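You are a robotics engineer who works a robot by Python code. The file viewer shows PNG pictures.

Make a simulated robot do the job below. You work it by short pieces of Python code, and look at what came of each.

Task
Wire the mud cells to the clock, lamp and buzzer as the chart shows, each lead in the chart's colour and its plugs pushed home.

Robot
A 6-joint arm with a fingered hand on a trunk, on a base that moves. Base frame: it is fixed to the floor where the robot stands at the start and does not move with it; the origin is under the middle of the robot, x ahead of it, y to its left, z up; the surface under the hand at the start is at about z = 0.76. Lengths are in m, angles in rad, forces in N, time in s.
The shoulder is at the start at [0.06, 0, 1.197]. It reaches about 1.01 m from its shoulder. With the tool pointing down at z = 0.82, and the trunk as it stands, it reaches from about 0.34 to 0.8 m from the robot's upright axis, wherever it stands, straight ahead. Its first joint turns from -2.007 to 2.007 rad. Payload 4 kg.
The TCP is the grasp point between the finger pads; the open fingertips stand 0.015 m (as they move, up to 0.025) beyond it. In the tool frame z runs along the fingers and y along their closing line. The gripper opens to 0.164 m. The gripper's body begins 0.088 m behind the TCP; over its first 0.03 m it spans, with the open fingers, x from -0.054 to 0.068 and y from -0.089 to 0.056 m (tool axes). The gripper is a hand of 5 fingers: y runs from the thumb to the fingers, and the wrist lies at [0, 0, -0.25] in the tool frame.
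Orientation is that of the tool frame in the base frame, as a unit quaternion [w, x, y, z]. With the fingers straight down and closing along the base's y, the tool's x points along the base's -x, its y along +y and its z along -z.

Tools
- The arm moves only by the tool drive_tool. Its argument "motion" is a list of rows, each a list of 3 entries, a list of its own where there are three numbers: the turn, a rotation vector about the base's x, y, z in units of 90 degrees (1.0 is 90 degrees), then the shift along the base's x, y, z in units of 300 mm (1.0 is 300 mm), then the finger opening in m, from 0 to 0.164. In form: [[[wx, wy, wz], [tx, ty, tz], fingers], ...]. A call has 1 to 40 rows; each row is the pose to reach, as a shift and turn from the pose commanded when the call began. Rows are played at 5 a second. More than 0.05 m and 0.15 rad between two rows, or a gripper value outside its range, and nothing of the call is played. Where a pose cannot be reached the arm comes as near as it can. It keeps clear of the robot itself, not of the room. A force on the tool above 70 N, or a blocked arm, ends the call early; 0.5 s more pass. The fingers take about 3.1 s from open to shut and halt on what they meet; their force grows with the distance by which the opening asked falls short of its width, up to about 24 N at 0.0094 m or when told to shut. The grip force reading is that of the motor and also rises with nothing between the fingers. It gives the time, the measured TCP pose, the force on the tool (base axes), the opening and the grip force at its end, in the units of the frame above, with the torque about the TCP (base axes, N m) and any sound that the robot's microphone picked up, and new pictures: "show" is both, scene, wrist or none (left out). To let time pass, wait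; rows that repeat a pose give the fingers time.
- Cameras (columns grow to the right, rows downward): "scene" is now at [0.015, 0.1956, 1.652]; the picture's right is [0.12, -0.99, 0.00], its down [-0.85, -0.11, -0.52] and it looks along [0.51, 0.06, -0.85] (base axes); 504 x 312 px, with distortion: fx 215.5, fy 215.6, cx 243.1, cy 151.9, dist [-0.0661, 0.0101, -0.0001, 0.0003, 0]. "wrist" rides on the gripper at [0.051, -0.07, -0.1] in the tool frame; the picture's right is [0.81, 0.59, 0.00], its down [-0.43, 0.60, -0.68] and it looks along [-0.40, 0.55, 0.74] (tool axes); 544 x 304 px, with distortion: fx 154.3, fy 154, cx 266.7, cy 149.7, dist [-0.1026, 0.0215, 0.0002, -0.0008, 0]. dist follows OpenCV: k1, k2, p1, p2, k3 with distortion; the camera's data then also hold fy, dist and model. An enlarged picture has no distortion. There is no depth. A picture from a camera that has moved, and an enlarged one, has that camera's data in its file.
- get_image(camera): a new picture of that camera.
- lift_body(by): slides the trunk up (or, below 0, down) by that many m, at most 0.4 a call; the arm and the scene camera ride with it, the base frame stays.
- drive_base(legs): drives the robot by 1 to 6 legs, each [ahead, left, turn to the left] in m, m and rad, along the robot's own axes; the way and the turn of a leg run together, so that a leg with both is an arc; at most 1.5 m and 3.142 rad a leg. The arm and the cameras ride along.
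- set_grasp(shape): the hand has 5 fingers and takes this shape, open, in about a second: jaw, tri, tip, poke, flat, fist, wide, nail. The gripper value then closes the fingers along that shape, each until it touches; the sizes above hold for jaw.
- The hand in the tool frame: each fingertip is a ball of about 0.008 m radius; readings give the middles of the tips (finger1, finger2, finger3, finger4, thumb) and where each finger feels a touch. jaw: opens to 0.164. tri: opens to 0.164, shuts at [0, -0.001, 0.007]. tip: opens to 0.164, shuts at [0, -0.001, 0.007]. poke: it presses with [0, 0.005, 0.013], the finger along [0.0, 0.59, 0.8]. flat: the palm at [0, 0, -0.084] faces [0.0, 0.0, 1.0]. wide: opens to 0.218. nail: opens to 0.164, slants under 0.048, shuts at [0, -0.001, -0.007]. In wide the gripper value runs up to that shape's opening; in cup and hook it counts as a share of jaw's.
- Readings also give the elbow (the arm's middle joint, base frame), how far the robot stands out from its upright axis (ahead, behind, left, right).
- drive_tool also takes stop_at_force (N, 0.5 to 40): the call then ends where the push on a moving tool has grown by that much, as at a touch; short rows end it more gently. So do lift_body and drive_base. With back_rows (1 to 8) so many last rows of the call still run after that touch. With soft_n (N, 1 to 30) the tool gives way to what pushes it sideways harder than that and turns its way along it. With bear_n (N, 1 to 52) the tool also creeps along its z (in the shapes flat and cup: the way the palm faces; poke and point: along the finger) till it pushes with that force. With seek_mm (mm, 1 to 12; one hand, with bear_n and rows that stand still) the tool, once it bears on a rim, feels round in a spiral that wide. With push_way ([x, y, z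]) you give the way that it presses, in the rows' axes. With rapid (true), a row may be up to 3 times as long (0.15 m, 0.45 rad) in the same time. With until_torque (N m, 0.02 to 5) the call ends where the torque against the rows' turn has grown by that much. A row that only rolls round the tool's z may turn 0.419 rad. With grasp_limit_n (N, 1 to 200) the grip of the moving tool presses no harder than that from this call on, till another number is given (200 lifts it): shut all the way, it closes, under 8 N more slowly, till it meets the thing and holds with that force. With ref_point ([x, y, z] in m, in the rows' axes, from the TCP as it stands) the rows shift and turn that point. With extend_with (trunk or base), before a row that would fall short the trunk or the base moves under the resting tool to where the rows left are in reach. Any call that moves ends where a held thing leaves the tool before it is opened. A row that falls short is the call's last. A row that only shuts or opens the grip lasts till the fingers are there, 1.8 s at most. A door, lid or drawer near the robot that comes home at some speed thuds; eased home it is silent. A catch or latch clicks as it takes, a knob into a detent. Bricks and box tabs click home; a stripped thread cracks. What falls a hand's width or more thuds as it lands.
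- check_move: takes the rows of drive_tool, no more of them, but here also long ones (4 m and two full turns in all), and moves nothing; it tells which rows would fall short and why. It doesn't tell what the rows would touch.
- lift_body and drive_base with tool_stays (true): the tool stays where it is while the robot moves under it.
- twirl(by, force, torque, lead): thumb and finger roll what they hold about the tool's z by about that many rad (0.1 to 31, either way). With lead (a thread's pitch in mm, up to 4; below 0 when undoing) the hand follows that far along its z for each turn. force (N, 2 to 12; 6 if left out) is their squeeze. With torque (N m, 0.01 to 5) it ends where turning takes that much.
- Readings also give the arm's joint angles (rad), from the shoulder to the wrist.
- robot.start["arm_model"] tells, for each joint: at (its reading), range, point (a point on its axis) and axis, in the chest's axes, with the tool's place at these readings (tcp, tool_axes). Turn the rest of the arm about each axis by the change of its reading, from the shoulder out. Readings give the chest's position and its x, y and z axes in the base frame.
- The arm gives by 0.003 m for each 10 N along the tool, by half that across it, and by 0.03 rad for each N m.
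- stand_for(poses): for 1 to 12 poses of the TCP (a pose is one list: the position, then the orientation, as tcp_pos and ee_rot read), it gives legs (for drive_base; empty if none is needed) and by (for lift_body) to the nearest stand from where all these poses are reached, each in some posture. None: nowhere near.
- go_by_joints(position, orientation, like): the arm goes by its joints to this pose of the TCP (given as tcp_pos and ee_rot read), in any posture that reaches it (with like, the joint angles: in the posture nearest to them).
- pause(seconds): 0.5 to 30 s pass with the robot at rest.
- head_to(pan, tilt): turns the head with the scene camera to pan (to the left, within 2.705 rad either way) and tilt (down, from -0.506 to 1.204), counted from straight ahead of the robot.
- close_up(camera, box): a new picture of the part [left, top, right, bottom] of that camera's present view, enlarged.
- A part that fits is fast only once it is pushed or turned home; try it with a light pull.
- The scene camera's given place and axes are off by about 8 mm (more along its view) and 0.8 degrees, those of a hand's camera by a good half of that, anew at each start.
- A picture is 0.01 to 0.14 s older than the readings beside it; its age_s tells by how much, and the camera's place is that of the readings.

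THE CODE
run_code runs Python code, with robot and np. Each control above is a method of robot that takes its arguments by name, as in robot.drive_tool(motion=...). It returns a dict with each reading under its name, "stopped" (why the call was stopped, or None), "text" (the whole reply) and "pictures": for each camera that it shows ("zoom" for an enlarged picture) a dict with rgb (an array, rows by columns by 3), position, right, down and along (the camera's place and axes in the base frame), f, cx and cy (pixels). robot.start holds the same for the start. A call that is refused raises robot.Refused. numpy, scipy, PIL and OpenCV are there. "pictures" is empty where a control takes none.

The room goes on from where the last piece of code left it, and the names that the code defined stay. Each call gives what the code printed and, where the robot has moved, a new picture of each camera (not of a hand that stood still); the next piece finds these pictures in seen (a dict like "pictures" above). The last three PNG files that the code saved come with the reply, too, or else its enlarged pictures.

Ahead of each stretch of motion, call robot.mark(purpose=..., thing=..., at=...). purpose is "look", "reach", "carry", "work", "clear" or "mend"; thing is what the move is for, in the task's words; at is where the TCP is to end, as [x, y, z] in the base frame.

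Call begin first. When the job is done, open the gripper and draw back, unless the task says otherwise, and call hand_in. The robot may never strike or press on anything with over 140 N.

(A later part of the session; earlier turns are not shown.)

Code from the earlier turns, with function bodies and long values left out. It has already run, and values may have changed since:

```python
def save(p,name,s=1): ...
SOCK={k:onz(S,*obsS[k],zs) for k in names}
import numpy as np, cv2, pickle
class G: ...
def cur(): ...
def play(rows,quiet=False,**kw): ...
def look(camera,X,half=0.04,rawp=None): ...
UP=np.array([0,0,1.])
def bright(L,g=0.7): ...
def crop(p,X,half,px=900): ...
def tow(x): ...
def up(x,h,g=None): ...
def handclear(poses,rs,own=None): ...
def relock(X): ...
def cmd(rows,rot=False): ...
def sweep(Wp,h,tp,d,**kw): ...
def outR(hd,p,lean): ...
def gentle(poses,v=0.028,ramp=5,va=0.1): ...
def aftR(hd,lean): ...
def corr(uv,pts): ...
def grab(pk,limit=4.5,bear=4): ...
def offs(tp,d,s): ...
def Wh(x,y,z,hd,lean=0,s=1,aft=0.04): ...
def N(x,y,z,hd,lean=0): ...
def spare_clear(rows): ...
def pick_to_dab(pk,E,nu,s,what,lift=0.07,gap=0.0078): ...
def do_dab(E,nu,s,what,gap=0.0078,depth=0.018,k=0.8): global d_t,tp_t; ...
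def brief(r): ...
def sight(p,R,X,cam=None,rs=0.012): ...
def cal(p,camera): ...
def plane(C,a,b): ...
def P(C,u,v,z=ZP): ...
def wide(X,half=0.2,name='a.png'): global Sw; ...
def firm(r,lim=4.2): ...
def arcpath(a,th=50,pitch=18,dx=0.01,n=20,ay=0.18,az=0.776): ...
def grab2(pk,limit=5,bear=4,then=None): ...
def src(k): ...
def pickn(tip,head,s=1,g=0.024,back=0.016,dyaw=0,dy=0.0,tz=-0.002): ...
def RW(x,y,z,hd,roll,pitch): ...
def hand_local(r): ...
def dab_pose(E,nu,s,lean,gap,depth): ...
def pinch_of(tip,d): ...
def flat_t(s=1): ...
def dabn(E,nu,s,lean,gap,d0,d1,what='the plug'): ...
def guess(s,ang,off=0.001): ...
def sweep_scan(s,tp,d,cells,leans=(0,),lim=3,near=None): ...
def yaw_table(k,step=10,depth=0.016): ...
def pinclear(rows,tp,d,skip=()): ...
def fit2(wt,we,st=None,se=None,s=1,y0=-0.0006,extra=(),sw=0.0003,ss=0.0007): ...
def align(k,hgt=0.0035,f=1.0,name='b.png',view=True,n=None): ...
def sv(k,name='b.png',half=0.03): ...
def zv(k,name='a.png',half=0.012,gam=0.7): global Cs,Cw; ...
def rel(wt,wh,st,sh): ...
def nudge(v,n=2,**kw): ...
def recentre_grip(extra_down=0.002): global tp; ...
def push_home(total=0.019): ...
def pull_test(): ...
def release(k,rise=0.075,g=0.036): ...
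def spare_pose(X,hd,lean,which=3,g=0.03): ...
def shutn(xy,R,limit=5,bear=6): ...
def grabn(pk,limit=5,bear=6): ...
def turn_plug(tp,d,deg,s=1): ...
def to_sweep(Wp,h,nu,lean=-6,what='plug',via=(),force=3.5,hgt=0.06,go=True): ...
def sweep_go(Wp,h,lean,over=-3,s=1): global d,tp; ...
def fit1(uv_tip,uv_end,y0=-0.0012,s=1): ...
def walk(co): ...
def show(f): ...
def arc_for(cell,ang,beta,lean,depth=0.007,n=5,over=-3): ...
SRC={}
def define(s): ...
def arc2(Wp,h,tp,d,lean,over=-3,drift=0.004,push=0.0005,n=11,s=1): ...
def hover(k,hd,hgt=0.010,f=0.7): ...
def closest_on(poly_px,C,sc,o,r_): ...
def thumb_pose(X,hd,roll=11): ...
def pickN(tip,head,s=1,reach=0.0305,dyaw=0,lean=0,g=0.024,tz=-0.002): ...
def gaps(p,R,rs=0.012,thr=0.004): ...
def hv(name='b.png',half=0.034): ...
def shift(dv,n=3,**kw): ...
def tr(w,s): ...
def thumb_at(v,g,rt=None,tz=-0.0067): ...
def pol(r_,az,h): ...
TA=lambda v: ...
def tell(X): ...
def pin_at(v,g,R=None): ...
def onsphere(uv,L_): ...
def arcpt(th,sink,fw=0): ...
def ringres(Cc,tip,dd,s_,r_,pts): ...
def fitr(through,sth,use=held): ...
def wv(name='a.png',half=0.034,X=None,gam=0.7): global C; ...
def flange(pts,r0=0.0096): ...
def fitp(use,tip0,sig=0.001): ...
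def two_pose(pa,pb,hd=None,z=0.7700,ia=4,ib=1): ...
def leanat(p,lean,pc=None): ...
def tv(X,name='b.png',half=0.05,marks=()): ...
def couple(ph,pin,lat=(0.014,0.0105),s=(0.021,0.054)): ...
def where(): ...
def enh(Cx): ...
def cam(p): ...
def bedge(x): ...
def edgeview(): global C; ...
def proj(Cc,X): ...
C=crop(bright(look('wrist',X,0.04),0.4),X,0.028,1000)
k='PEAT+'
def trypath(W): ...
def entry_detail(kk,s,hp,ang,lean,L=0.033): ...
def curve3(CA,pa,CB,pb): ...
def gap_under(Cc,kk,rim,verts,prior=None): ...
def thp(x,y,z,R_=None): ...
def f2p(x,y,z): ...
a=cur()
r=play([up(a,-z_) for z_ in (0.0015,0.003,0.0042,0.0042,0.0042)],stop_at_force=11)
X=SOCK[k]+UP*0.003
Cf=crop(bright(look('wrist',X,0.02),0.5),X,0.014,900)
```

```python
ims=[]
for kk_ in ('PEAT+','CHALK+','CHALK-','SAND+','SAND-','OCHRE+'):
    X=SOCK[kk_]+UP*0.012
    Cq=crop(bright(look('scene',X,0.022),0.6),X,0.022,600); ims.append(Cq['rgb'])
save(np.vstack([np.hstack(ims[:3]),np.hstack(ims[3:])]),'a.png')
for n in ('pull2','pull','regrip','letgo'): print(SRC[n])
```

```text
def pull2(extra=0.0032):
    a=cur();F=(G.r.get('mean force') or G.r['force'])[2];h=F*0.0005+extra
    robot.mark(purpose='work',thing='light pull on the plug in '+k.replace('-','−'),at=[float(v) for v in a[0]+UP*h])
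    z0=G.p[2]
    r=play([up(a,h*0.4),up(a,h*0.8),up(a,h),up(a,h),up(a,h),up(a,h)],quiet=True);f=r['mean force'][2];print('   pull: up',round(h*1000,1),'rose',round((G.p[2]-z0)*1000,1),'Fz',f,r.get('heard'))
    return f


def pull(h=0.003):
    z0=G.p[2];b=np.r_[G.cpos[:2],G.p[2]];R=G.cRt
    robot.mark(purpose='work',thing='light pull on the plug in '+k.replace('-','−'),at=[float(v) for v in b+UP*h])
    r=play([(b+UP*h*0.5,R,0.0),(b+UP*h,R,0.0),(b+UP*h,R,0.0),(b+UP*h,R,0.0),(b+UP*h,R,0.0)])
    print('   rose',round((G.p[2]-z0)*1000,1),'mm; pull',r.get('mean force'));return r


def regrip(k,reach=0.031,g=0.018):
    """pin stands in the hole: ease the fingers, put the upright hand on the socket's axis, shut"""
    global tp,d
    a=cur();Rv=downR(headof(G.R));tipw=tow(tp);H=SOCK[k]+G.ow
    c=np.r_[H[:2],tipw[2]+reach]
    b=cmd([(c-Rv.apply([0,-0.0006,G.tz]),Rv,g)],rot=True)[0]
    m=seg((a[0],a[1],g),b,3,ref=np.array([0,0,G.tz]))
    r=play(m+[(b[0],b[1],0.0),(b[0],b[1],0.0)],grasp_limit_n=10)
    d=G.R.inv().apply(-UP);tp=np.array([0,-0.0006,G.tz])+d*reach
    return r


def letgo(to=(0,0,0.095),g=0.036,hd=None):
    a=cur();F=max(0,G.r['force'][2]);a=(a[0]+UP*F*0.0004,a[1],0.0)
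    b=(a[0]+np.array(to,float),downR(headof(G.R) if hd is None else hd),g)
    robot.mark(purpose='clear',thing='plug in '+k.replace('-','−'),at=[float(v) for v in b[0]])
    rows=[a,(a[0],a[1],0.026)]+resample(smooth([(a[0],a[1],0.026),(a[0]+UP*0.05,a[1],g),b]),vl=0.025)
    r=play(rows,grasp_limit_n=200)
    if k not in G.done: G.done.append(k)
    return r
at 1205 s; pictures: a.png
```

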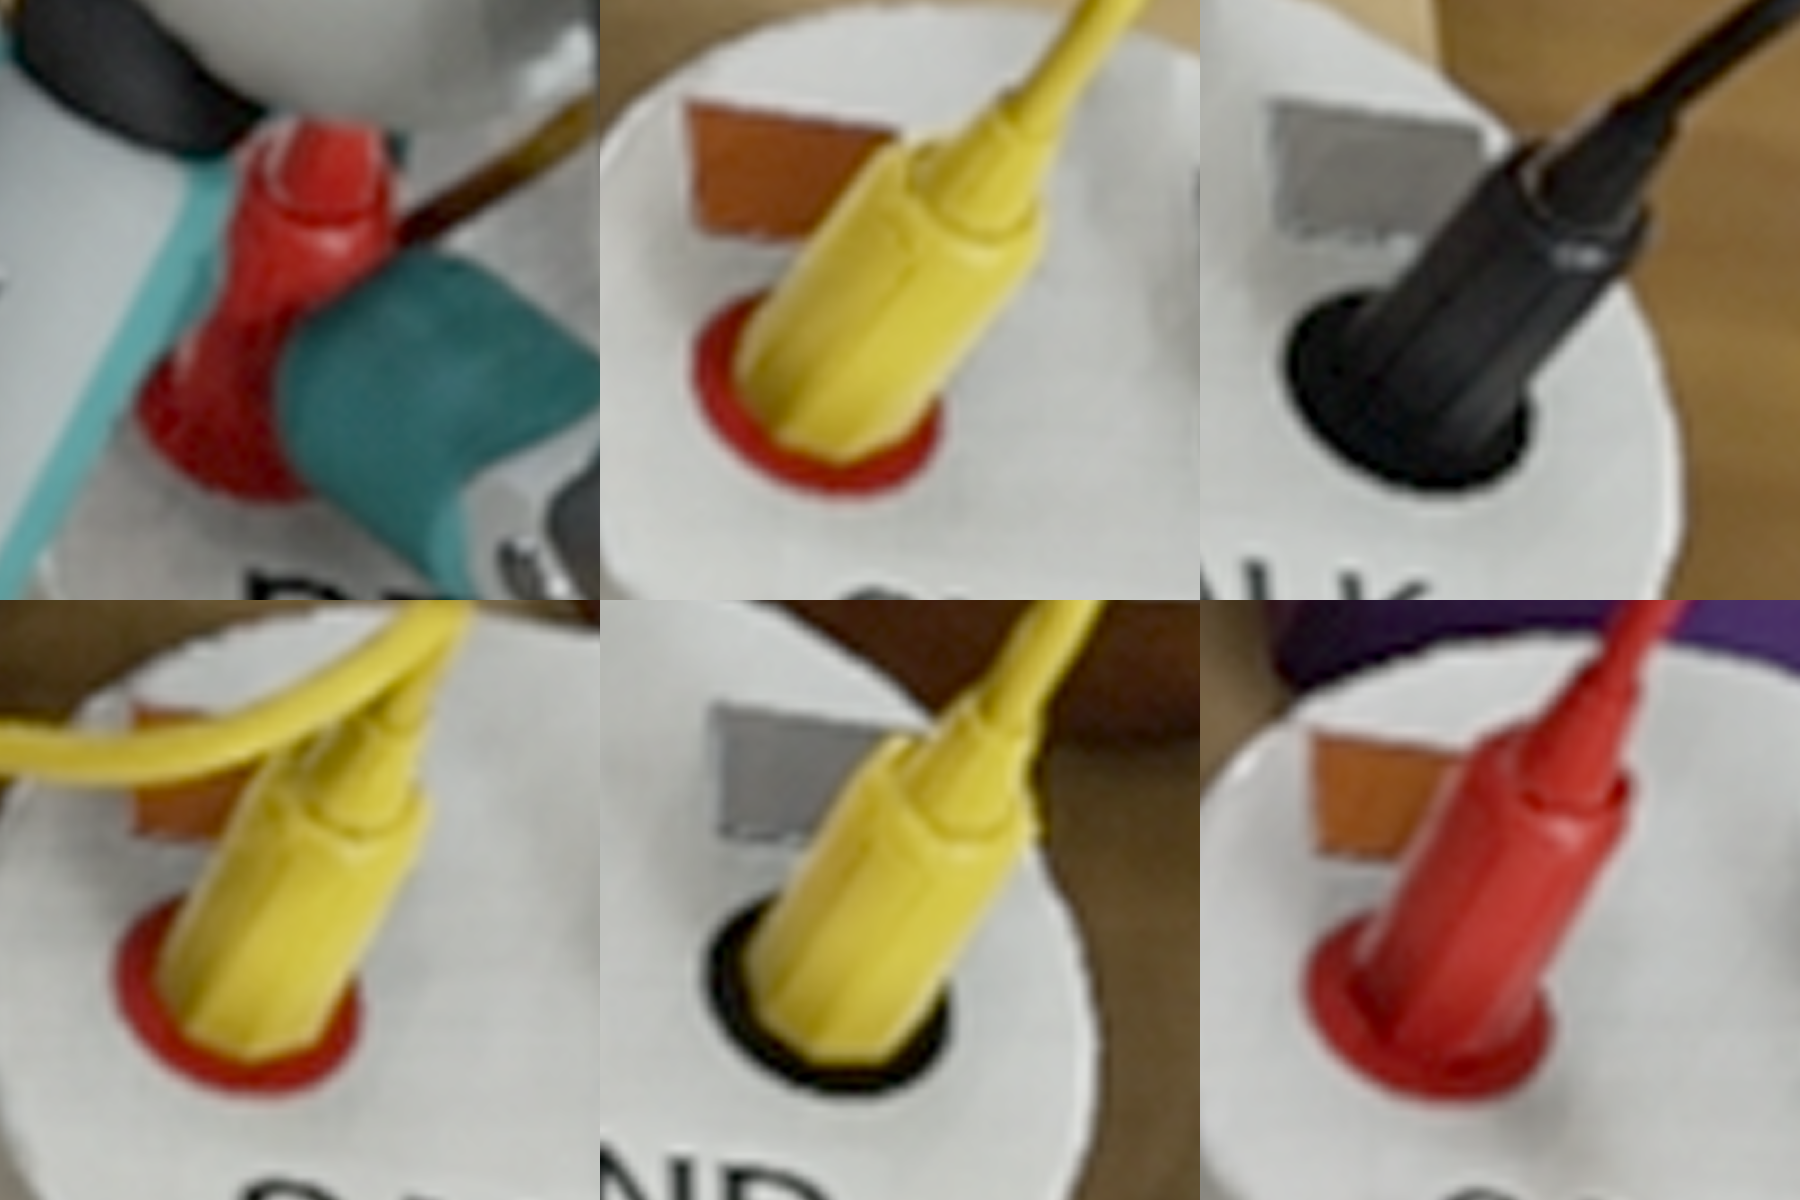

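```python
a=cur()
robot.mark(purpose='work',thing='push the plug home in PEAT+',at=[float(v) for v in a[0]-UP*0.005])
r=play([up(a,-z_) for z_ in (0.0015,0.003,0.0045,0.0052,0.0052,0.0052)],stop_at_force=12,grasp_limit_n=200)
print(r.get('heard'),r.get('mean force'),((tow(G.tips)[:,2]-0.821)*1000).round(1))
X=SOCK[k]+UP*0.003
Cf=crop(bright(look('wrist',X,0.02),0.5),X,0.014,900); save(Cf['rgb'],'a.png'); big(z=0.018,name='b.png')
```

```text
1206.0  tcp [0.5004, 0.3063, 0.8308] F [-2.4, -2.9, 23.0] gap 0.0099 23.9 touch [None, [0.0035, 0.0053, -0.0042], [-0.0022, 0.0049, -0.0052], None, [-0.0015, -0.0066, -0.004]]  j [-0.19, 0.31, 2.14, -0.0, 0.68, -0.54]
    off target mm [ 1.2 -1.1 12.8] deg [-0.08 -0.47 -0.05]
None [-2.25, -2.13, 23.57] [ 4.3 18.8 17.2  5.4 18.8]
at 1206 s; pictures: scene, wrist, a.png, b.png
```

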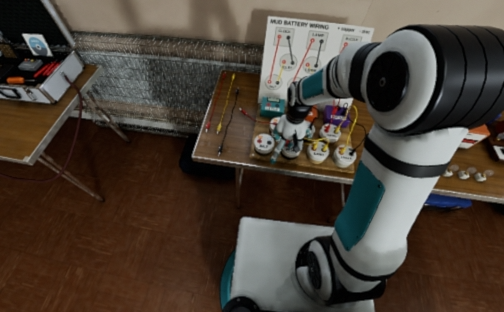

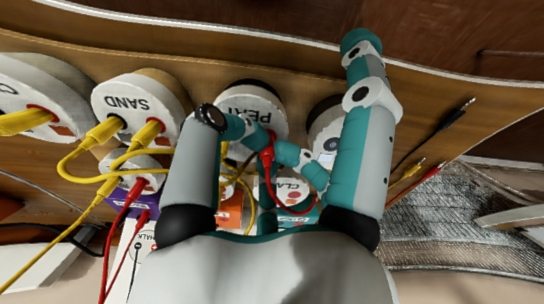

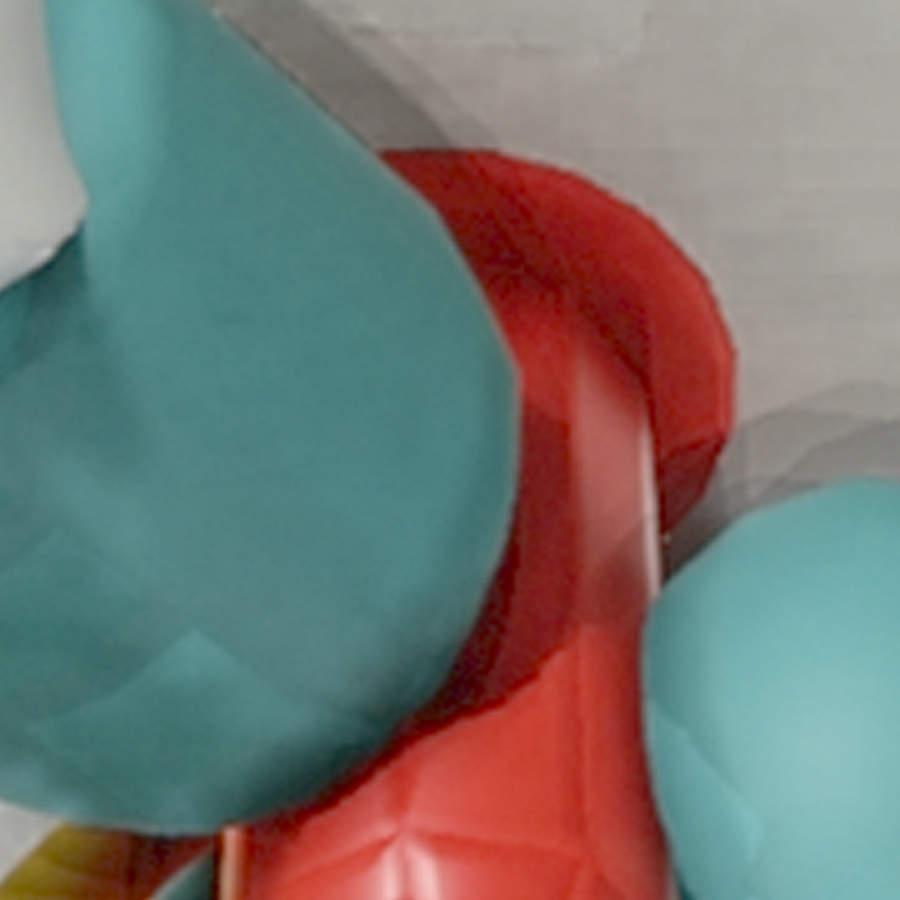

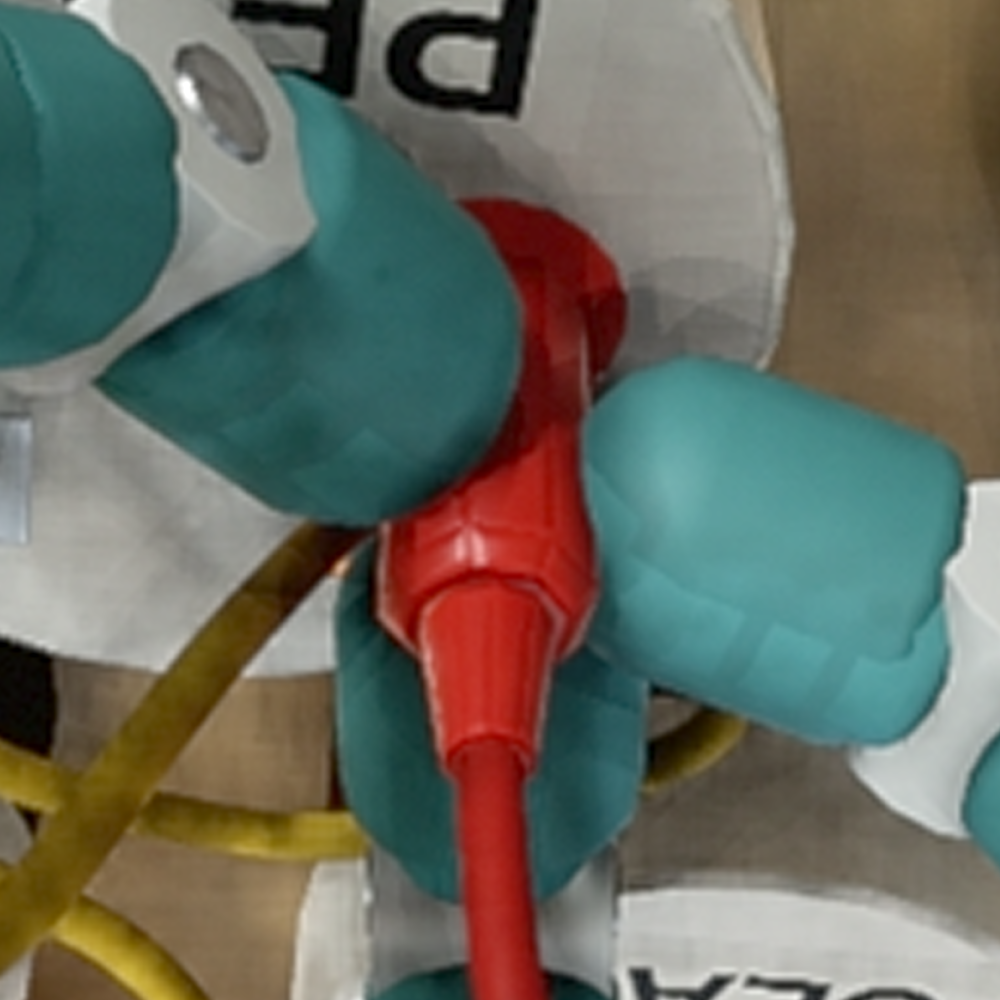

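```python
a=cur(); sh_=np.array((-0.0003,-0.0002,0))
robot.mark(purpose='mend',thing='lift the freed plug clear of PEAT+',at=[float(v) for v in a[0]+UP*0.031])
r=play([(a[0]+sh_+UP*z_,a[1],0.0) for z_ in (0.005,0.010,0.014,0.018,0.022,0.026,0.029,0.031,0.031,0.031)],grasp_limit_n=12)
print(r.get('heard'),r.get('mean force'),((tow(G.tips)[:,2]-0.821)*1000).round(1))
big(z=0.015,half=0.03); wide((0.502,0.30,0.835),0.035,'b.png')
```

```text
1208.7  tcp [0.4987, 0.3067, 0.8495] F [-0.9, 0.3, -0.2] gap 0.0075 8.6 touch [None, [0.0038, 0.0048, -0.0076], [-0.0025, 0.0051, -0.0068], None, [0.0002, -0.0073, -0.0068]] HEARD pop j [-0.19, 0.26, 2.14, -0.0, 0.73, -0.54]
    off target mm [-0.2 -0.5  0.5] deg [-0.1   0.05  0.1 ]
pop [0.07, 0.15, 0.01] [23.7 36.6 36.5 23.8 34.7]
at 1209 s; pictures: scene, wrist, a.png, b.png
```

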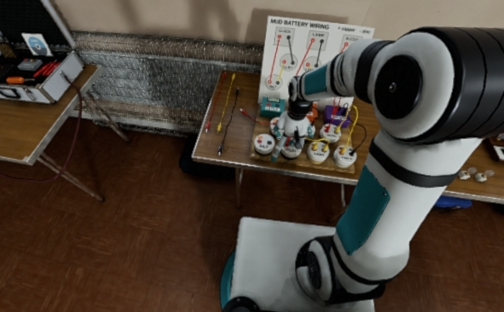

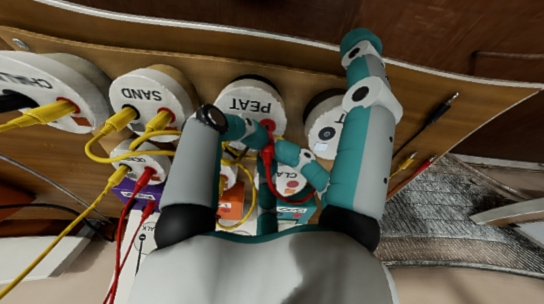

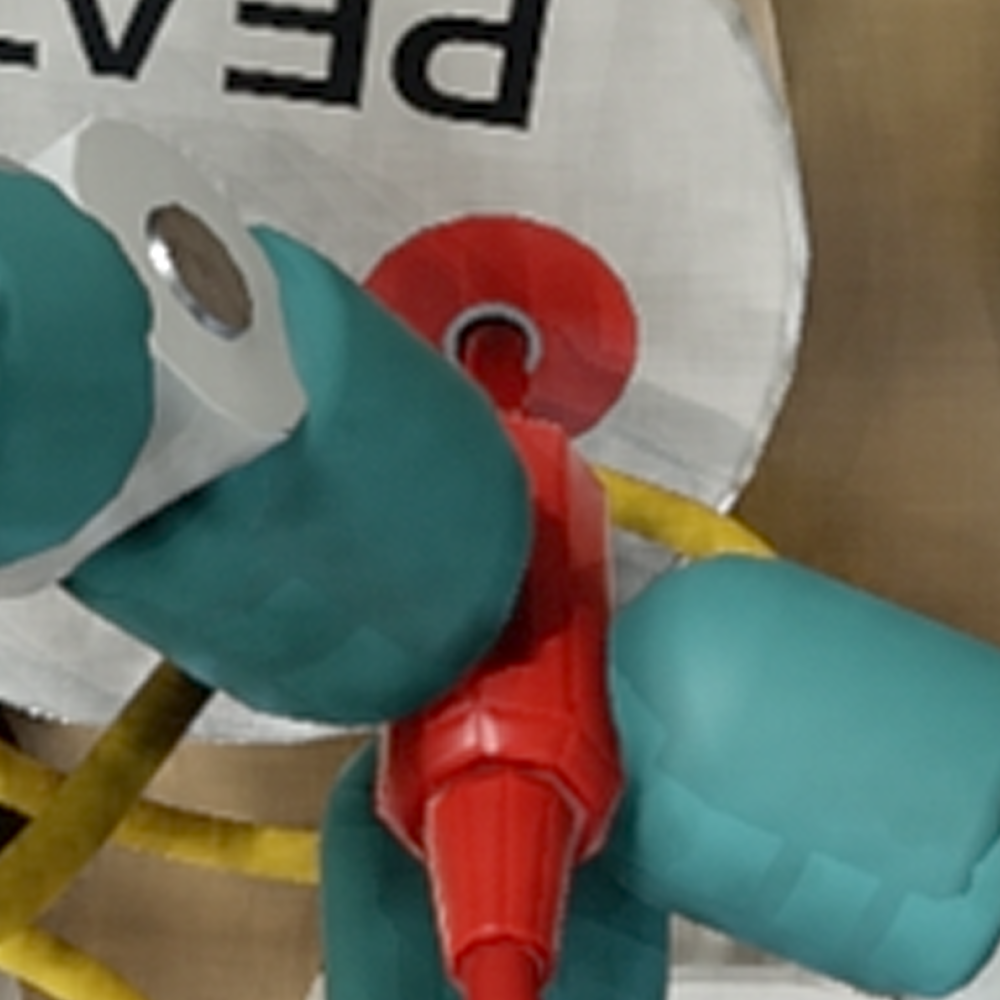

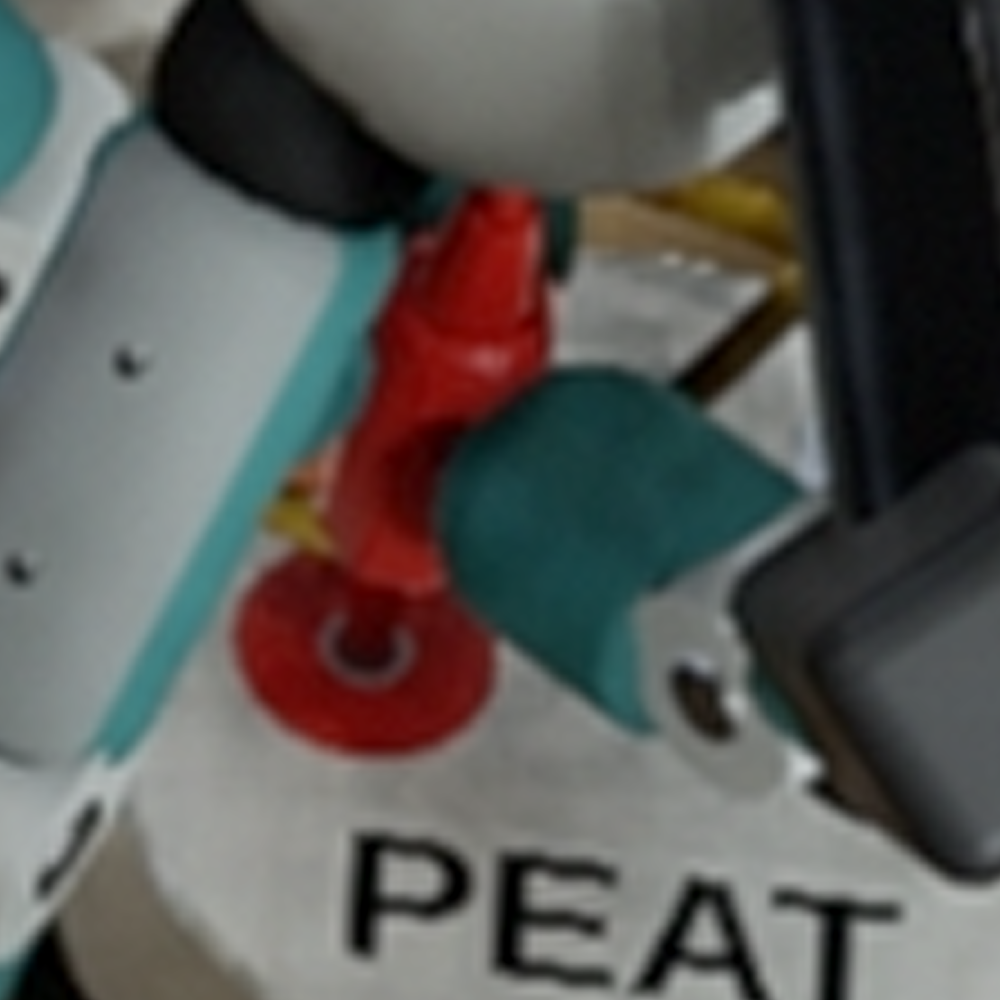

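```python
Hw=P(C,492,345,0.821); Hs_=P(Sw,367,645,0.821); Sx=dict(Sw); Sx['position']=np.array(Sw['position'])+Hw-Hs_
wc=[(770,570),(700,525),(610,495),(520,480),(430,490),(340,540),(260,610),(195,675),(100,780),(0,890)]
hp=[(275,512),(300,525),(332,545),(700,385),(780,300)]
for w_,(X_,e_) in zip(hp,curve3(Sx,hp,C,wc)):
    v=(np.array(X_)-Hw)*1000; print(w_,v.round(0),'r',np.hypot(*v[:2]).round(1),e_)
for z_ in (0.002,0.006,0.01): print(z_,[np.round((P(C,*w_,0.821+z_)-Hw)[:2]*1000,1).tolist() for w_ in ((700,525),(610,495))],[np.round((P(Sx,*w_,0.821+z_)-Hw)[:2]*1000,1).tolist() for w_ in ((275,512),(332,545))])
```

```text
(275, 512) [6. 8. 8.] r 10.1 0.1
(300, 525) [ 1.  7. 14.] r 7.4 0.3
(332, 545) [-6.  6. 22.] r 9.0 0.8
(700, 385) [ -0. -17.  35.] r 16.6 0.0
(780, 300) [  6. -22.  38.] r 22.3 0.0
0.002 [[11.5, 15.2], [9.6, 8.9]] [[9.2, 7.0], [6.9, 3.0]]
0.006 [[8.4, 14.5], [6.6, 8.4]] [[6.4, 7.7], [4.1, 3.6]]
0.01 [[5.4, 13.8], [3.7, 7.8]] [[3.6, 8.3], [1.3, 4.3]]
at 1209 s; pictures: none, as the robot has not moved
```

```python
print(list(SRC.keys()))
for n in ['press','leave','pull3','reseat','finish','regrip_at','shut_on','play','cmd','carry','wide','wv','big','pvb']:
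    try:
        show(globals()[n])
    except Exception as ex:
        print(n, 'ERR', ex)
```

```text
hole_scan2', 'fitw', 'dab3', 'fitR', 'fitH', 'shut_on', 'pull3', 'reseat', 'approach', 'take', 'to_rim', 'rimview', 'hole_pose', 'to_hole', 'swing_to', 'tip_to', 'end_scan', 'upright', 'pv', 'dscan', 'dab_now', 'arc_const', 'slide_out', 'pose_scan', 'fitw2', 'stand', 'start_in', 'ref_hole', 'finish', 'carry', 'offset', 'enter2', 'boxsdf', 'dab_at', 'proj', 'enter3', 'pvb', 'leave', 'cylsdf', 'entry_scan', 'sdf_all', 'dab_survey', 'lay_to_rim', 'to_hole2', 'stand2', 'start2', 'regrip_at']
def press (depth=0.017, lean=0, grip=20, stop=16, side=(0, 0, 0)) : a=cur(); pc=np.array([0,-0.0012,G.tz]); c=(a[0]+a[1].apply(pc)); h=headof(G.R); rows=[(a[0],a[1],0.0)]; n=int(np.ceil((depth/0.0022))); L344: for np.linspace(0,1,(n+1))[1:]; u=it; R=(Rot.from_rotvec((np.cross(UP,hvec(h))*np.radians((lean*min(1,(1.6*u))))))*a[1]); rows.append(((((c-((UP*depth)*u))+(np.array(side)*min(1,(3*u))))-R.apply(pc)),R,0.0)); >L344; L728: L838: for []; v=it; append float(v); >L838; L870: v=rows[-1][0]; ?(purpose=robot.mark,thing='work',at=('push the plug home in '+k.replace('-','−'))); r=play((rows+[rows[-1]]),grasp_limit_n=grip,stop_at_force=stop); print('   tips over the socket',((tow(G.tips)[(slice(None,None),2)]-0.821)*1000).round(1),r.get('mean force')); return r; v=?

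def leave (steps, g=0.03, stop=2.0, hd=None) : a=cur(); F=max(0,G.r['force'][2]); a=((a[0]+((UP*F)*0.0004)),a[1],0.0); h0=headof(G.R); L218: for []; s__=it; if_false (len(s__)(>)3)>L340; >L342; L340: L342: append (downR,s__[3](h0),g); >L218; L360: (a[0]+np.array(s__[:3],float)); s__=~; W=([(a[0],a[1],g)]+steps); rows=resample(smooth(W),vl=0.012,va=0.08); G.spare='out'; print('   ',worst(rows[2:],rs=((g/2)+0.008))[:3]); G.spare='now'; L628: for []; v=it; append float(v); >L628; L660: v=W[-1][0]; ?(purpose=robot.mark,thing='clear',at=('plug in '+k.replace('-','−'))); play([a,(a[0],a[1],g)],grasp_limit_n=200,quiet=True); r=play(rows,stop_at_force=stop); if_false (k not in G.done)>L852; G.done.append(k); L852: return r; s__=?

def pull3 (want=2.0, first=0.4, rise=0.0028) : if_true G.r.get('mean force')>L114; G.r.get('mean force'); L114: F=G.r['force'][2]; tot=0; h=max(0.0015,((F*first)/1000)); log=[]; L306: for []; v=it; append float(v); >L306; L338: v=(G.p+(UP*0.002)); ?(purpose=robot.mark,thing='work',at=('light pull on the plug in '+k.replace('-','−'))); z0=(G.p[2]+(max(0,F)*0.0001)); L444: for range(5); i=it; a=cur(); if_false (h(>)0.003)>L524; >L526; L524: L526: r=[up(a,(h*0.55))](([]+([up(a,h)]*3)),quiet=True); tot=(tot+=h); if_false r.get('mean force')>L632; >L646; L632: L646: f=r['force'][2]; log.append((round((tot*1000),1),round(f,1),round((float((G.p[2]-z0))*1000),1))); if_true (f(<)-want)>L882; if_false ((G.p[2]-z0)(>)rise)>L886; L882: r['mean force'][2]; >L976; L886: h=float(np.clip((((f+want)+0.4)*0.0005),0.001,0.003)); >L444; L972: play; L976: print('   pull (up, Fz, rose)',log,r.get('heard')); return f; v=?

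def reseat (h=0.0095) : a=cur(); L144: for []; v=it; append float(v); >L144; L176: v=G.p; ?(purpose=robot.mark,thing='work',at=('push the plug home in '+k.replace('-','−'))); L214: for []; f=it; append up(a,(-h*f)); >L214; L254: f=(0.4, 0.75, 1, 1, 1); r=?(play,quiet=True); print('   reseat',r.get('mean force'),r.get('heard')); return r; v=?

def finish (rings, rim, lean=0, depth=0.006) : U=fitH(rings,rim=rim,depth=depth); pa_=U0; ax=U1; U=where(); q=U0; s_=U1; dep=((Hh-pa_)@ax); if_true (np.linalg.norm(q[:2])(>)0.011)>L216; if_false (0.031(<)s_)>L214; if_true (s_(<)0.04)>L240; >L216; L214: L216: print('NOT MOVED'); return; L240: L376: for []; v=it; append float(v); >L376; L408: v=(SOCK[k]+(UP*0.008)); ?(purpose=robot.mark,thing='work',at=('push the plug home in '+k.replace('-','−'))); good=shut_on(q); print('   ',good,G.tips[(1, 2, 4)].round(4).tolist()); if_false good>L618; >L620; L618: L620: r=None; pv(); return r; press((0.0207-dep),lean,grip=20,stop=16); v=?

def regrip_at (kk, hd, zz, via, g=0.03, lean=0, off=(0, 0, 0), gam=0.7, go=True) : k=kk; pc=np.array((0, -0.001, -0.0076)); R=leanR(hd,1,lean); p=(((SOCK[k]+np.array(off,float))+((UP*zz)/1000))-R.apply(pc)); a=cur(); L258: for []; U=it; p_=U0; h_=U1; append (np.array(p_,float),downR(h_),g); >L258; L348: h_=via; p_=[a]; W=((?+?)+[((p+(UP*0.05)),R,g),((p+(UP*0.02)),R,g),(p,R,g)]); pp=resample(smooth(W),vl=0.018,va=0.12); had=(k in G.done); if_false had>L598; G.done.remove(k); L598: G.spare='out'; w=worst(pp[2:],rs=((g/2)+0.0076)); G.spare='now'; j=joints(pp); print(len(pp),j['err'],j['step'],j['j6'],j['j7'],w[:3]); if_false had>L866; G.done.append(k); L866: if_false go>L922; if_true (j['err'](>)0.002)>L922; if_false (w[0][0](<)1)>L946; L922: print('NOT MOVED'); return; L946: L1040: for []; v=it; append float(v);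 >L1040; L1072: v=p; ?(purpose=robot.mark,thing='reach',at=('upper body of the plug in '+k.replace('-','−'))); r=play(pp[:-4]); r=play((pp[-4:]+[pp[-1]]),stop_at_force=4); big(gam,z=0.02); return r; h_=?; p_=?

def shut_on (q, grip=8) : if_false (q[1](>)-0.001)>L116; >L130; L116: L130: dv=q[0]([min((q[1]+0.001),0.002),(q[1]+0.001),0]); a=cur(); c=(tow(np.array([0,-0.001,G.tz]))+dv); p=(a[0]+dv); r=play([(p,a[1],a[2]),(p,a[1],0.0),(p,a[1],0.0)],grasp_limit_n=grip); if_true r.get('touch')>L400; r.get('touch'); L400: t=([None]*5); MAKE_FUNCTION; SET_FUNCTION_ATTRIBUTE; if_true <code>((1, 2, 4)())>L478; print('NOT THREE'); return False; L478: m=np.r_[((Hh-c)[:2],0)]; print('   to the axis',(m*1000).round(1)); L626: for []; U=it; f=U0; z=U1; append (((p+(m*f))-(UP*z)),a[1],0.0); >L626; L686: z=((0.4, 0.0004), (0.8, 0.001), (1, 0.002), (1, 0.003), (1, 0.003)); f=play; r=all((t),stop_at_force=8); if_true r.get('touch')>L762; r.get('touch'); L762: t=([None]*5); MAKE_FUNCTION; SET_FUNCTION_ATTRIBUTE; return <code>((1, 2, 4)()); all; z=(t); f=G.R.apply

def play (rows, quiet=False, **kw) : rows=fixgrip(rows); L68: for range(0,len(rows),40); i=it; part=rows[i:(i+40)]; r=upd(robot.drive_tool(*(),**{'motion',torows(part)}|kw)); G.cg=part[-1][2]; if_true r['stopped']>L250; if_true ('bear_n' in kw)>L250; if_false ('soft_n' in kw)>L382; L250: G.cpos=G.p.copy(); G.cRt=G.R; >L480; L382: G.cpos=part[-1][0].copy(); G.cRt=part[-1][1]; L480: if_true r['stopped']>L504; >L68; L504: >L512; L508: L512: if_true quiet>L854; brief(r); print('    off target mm',np.round(((G.p-part[-1][0])*1000),1),'deg',np.round(np.degrees((G.R*part[-1][1].inv()).as_rotvec()),2)); L854: return r

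def cmd (rows, rot=False) : e=(G.p-G.cpos); eR=(G.R*G.cRt.inv()).inv(); L208: for []; U=it; p=U0; R=U1; g=U2; if_false rot>L248; >L250; L248: L250: append ((eR*R),R,g); >L208; L260: (p-e); g=~; R=rows; p=?; return ?; g=?; R=?; p=?

def carry (W, what, vl=0.024, limit=7, need=5, purpose='carry') : a=cur(); L64: for []; U=it; p_=U0; h_=U1; l_=U2; append (np.array(p_,float),leanR(h_,G.s,l_),a[2]); >L64; L194: l_=W; h_=[a]; p_=smooth; pp=?(?((?+resample)),vl=vl,va=0.1); G.spare='now'; j=joints(pp); w=worst(pp[2:],rs=0.013); print(len(pp),j['err'],j['step'],j['j6'],j['j7'],w[:2]); if_true (j['err'](>)0.002)>L420; if_false (w[0][0](<)need)>L444; L420: print('NOT MOVED'); return; L444: L502: for []; v=it; append float(v); >L502; L534: v=pp[-1][0]; ?(purpose=robot.mark,thing=purpose,at=what); return play(pp,grasp_limit_n=limit); l_=?; h_=?; p_=?

def wide (X, half=0.2, name='a.png') : X=np.array(X,float); Sw=crop(bright(look('scene',X,half),0.8),X,half,1000); save(Sw['rgb'],name); return

def wv (name='a.png', half=0.034, X=None, gam=0.7) : d_=globals()['d']; t_=globals()['tp']; if_not_none X>L90; X=tow((t_-(d_*0.022))); L90: Lw=bright(look('wrist',X,(half*1.1)),gam); C=crop(Lw,X,half,900); save(np.hstack([C['rgb'],outline(C,tow(t_),G.R.apply(d_))]),name); return

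def big (gam=0.7, half=0.03, z=0.024, name='a.png') : X=((SOCK[k]+G.ow)+(UP*z)); C=crop(bright(look('wrist',X,(half*1.5)),gam),X,half,1000); save(C['rgb'],name); return

def pvb (name='a.png', gam=0.45) : X=((SOCK[k]+G.ow)+(UP*0.022)); C=crop(bright(look('wrist',X,0.05),gam),X,0.04,900); save(C['rgb'],name); return
at 1209 s; pictures: none, as the robot has not moved
```

```python
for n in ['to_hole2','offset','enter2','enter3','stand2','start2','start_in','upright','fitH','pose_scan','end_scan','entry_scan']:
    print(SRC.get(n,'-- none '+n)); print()
big(0.6)
wide(SOCK['PEAT+']+UP*0.02,0.06,'b.png')
```

```text
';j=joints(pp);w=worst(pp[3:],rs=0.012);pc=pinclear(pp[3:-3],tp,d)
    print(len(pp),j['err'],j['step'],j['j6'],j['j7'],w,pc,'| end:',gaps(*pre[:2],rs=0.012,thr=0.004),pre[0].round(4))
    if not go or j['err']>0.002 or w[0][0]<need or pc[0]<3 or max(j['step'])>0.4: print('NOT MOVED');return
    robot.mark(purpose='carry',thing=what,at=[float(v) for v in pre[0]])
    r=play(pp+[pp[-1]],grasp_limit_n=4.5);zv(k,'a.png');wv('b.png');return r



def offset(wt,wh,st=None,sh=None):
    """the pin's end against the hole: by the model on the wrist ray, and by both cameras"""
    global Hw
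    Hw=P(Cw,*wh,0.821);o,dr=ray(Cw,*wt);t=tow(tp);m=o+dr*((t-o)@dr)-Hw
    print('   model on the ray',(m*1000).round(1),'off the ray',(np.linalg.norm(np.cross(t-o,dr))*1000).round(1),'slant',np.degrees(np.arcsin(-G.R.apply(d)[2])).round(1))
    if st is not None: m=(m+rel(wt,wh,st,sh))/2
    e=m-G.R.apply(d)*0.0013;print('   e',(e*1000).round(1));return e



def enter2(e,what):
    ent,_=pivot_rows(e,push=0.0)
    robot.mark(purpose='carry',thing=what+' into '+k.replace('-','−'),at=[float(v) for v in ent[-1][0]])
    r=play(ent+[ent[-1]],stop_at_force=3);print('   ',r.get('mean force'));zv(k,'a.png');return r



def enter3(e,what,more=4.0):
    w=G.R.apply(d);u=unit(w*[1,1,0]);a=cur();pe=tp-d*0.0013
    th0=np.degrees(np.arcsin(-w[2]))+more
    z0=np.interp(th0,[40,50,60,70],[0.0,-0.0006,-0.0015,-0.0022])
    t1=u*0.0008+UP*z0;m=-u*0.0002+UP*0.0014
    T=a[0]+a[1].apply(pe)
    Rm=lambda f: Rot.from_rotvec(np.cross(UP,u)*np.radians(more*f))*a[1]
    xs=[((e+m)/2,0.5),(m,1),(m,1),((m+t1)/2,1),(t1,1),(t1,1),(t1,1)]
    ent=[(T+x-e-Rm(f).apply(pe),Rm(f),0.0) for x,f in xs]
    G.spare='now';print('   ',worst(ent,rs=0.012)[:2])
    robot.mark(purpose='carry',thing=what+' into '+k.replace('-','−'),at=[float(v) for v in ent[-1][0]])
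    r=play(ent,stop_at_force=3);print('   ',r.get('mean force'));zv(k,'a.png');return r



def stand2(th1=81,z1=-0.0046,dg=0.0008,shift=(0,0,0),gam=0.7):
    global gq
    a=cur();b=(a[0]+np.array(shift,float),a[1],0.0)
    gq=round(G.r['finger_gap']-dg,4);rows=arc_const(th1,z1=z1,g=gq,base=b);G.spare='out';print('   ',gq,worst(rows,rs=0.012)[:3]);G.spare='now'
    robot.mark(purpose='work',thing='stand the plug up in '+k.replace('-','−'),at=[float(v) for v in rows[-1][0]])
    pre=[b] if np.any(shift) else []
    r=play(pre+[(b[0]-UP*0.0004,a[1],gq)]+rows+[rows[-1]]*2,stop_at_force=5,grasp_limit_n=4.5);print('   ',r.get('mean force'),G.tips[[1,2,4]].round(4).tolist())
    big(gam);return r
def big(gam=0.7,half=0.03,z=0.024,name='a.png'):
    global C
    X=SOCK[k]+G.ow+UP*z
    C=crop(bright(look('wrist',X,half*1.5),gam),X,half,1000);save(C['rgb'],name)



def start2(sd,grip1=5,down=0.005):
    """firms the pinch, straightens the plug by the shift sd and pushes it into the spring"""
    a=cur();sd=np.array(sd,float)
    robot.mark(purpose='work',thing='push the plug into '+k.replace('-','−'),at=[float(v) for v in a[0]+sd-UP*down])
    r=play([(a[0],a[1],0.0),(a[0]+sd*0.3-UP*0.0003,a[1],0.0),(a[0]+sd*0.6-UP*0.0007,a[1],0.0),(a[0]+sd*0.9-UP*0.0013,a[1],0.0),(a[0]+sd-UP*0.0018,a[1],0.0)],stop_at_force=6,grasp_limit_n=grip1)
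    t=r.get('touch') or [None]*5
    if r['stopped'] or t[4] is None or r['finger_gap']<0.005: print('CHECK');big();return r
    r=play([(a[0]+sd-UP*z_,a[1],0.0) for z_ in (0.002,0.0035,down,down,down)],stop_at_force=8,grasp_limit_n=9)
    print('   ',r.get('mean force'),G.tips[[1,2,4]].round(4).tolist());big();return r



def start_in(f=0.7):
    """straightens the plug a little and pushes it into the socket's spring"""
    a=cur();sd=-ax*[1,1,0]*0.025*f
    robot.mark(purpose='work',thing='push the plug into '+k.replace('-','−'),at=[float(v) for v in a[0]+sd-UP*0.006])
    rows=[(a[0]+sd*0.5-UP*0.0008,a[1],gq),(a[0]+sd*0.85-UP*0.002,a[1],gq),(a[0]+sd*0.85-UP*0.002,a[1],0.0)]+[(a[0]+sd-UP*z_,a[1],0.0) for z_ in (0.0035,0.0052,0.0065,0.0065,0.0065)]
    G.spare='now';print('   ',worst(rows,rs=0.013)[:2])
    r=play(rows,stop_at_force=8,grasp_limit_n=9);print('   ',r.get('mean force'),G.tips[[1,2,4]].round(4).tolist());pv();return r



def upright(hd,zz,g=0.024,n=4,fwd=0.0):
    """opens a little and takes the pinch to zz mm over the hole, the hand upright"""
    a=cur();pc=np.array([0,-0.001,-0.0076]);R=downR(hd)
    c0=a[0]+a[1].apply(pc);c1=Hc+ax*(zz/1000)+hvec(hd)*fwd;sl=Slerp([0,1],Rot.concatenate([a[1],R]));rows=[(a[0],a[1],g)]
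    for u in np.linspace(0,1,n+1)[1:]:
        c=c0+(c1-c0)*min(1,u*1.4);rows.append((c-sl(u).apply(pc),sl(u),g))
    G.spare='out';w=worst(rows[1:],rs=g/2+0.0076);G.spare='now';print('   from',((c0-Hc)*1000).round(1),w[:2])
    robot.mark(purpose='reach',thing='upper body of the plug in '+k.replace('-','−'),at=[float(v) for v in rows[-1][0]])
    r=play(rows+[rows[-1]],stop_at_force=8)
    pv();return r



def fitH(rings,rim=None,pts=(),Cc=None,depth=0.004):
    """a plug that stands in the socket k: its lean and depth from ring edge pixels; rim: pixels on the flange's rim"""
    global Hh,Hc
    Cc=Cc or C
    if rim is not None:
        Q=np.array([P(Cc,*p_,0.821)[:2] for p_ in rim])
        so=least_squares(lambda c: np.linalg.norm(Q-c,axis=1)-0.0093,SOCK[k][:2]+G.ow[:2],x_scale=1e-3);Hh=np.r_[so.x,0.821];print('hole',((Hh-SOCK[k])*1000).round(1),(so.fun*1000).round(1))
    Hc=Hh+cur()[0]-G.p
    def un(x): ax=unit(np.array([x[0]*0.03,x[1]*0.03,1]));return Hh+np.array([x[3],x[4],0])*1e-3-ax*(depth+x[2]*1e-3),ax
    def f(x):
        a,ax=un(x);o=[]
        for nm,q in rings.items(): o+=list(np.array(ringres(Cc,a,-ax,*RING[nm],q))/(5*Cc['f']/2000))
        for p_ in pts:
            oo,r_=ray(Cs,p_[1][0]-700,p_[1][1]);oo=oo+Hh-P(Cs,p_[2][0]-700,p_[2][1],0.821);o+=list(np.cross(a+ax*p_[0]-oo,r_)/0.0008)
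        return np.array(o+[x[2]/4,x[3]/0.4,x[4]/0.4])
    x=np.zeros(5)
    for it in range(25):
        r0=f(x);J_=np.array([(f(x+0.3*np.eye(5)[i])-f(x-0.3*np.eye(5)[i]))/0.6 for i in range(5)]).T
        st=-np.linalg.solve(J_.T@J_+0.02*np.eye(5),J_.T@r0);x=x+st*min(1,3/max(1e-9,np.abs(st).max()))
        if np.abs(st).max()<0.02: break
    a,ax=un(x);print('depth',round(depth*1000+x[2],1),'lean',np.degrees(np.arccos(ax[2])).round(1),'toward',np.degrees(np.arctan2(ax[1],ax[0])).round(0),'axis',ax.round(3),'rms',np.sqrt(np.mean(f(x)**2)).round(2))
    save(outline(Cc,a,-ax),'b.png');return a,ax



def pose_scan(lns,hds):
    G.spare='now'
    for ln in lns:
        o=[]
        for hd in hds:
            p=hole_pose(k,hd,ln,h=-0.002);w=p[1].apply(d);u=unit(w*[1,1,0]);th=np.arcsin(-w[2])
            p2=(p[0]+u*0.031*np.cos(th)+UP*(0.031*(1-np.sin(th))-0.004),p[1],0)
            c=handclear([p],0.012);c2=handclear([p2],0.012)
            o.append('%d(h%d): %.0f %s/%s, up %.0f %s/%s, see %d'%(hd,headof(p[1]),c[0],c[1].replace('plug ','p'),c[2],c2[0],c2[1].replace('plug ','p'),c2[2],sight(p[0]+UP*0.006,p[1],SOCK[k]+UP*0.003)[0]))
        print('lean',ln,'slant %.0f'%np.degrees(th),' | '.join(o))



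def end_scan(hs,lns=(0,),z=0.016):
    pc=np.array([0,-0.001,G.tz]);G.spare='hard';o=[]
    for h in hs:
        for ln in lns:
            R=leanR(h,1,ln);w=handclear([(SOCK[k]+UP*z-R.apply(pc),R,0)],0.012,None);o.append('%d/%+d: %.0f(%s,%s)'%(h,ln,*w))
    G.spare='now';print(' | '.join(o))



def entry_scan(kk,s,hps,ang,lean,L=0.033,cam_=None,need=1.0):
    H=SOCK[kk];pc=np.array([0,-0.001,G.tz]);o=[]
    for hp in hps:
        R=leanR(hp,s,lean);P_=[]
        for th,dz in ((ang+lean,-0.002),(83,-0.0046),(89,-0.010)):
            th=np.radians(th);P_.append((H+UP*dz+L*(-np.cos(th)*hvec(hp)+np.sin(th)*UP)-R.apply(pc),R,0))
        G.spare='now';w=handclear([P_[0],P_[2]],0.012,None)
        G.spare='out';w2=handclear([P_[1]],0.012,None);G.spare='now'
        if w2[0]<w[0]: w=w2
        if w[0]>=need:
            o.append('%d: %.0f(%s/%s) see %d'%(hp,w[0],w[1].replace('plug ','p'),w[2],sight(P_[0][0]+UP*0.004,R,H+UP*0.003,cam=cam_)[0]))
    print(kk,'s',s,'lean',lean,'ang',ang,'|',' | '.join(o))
at 1209 s; pictures: a.png, b.png
```

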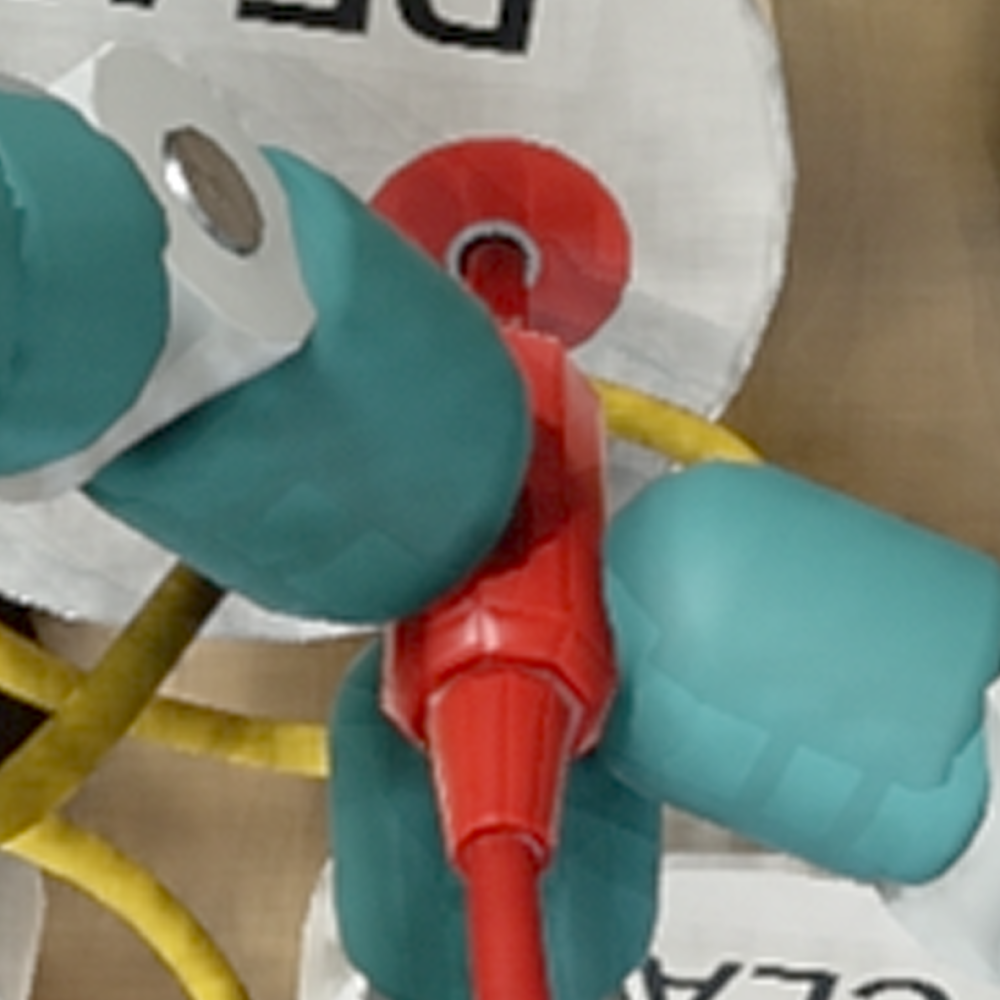

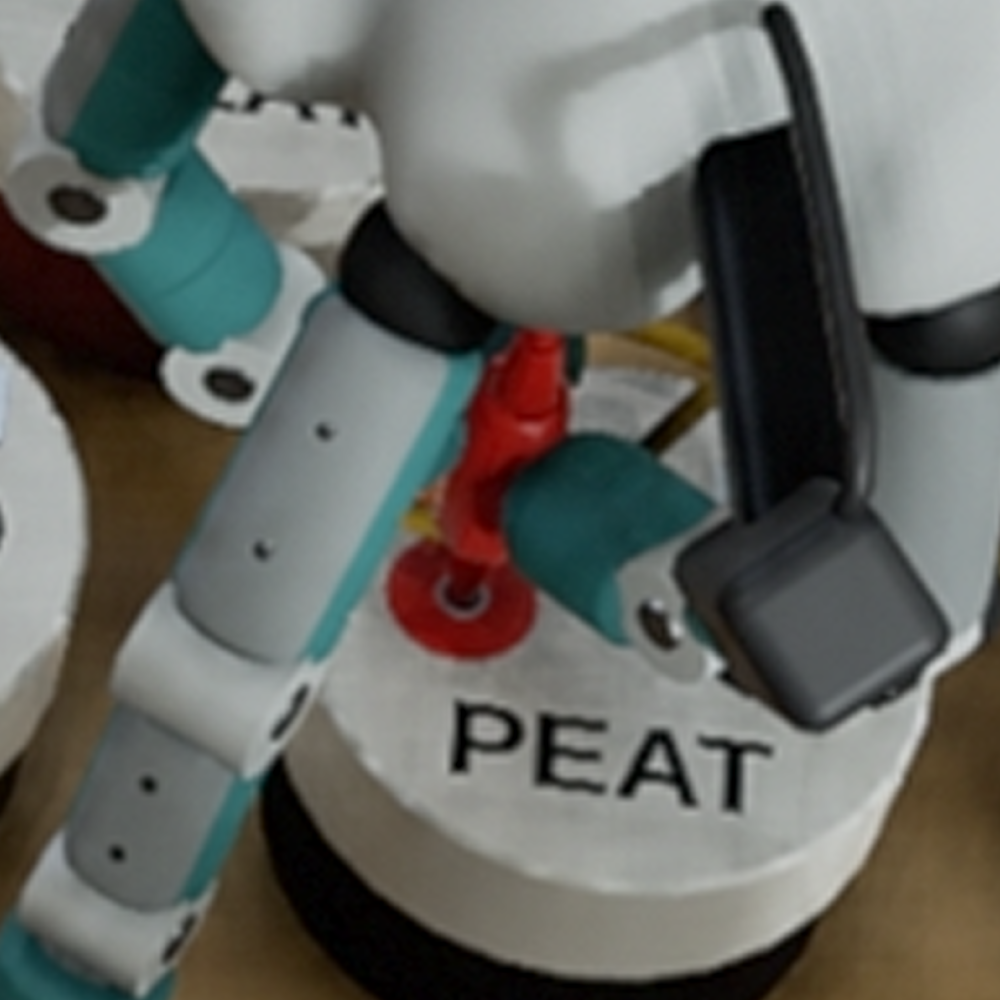

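```python
r=press(0.011,0,grip=15,stop=10)
print(r.get('heard'),G.tips.round(4).tolist())
big(0.6)
wide(SOCK['PEAT+']+UP*0.01,0.03,'b.png')
```

```text
1210.5  tcp [0.4982, 0.3055, 0.8389] F [1.3, 0.4, 2.8] gap 0.0076 15.3 touch [None, [0.0041, 0.0051, -0.0058], [-0.0021, 0.0047, -0.0052], None, [-0.0005, -0.0069, -0.0061]]  j [-0.19, 0.29, 2.15, -0.0, 0.71, -0.54]
    off target mm [-0.7 -1.7  0.9] deg [-0.1   0.05  0.1 ]
   tips over the socket [13.1 26.  25.9 13.2 25.8] None
None [[0.0892, -0.0292, 0.0048], [0.0079, 0.0091, -0.0081], [-0.0078, 0.0084, -0.008], [-0.0877, -0.029, 0.0048], [0.0003, -0.0124, -0.0079]]
at 1210 s; pictures: scene, wrist, a.png, b.png
```

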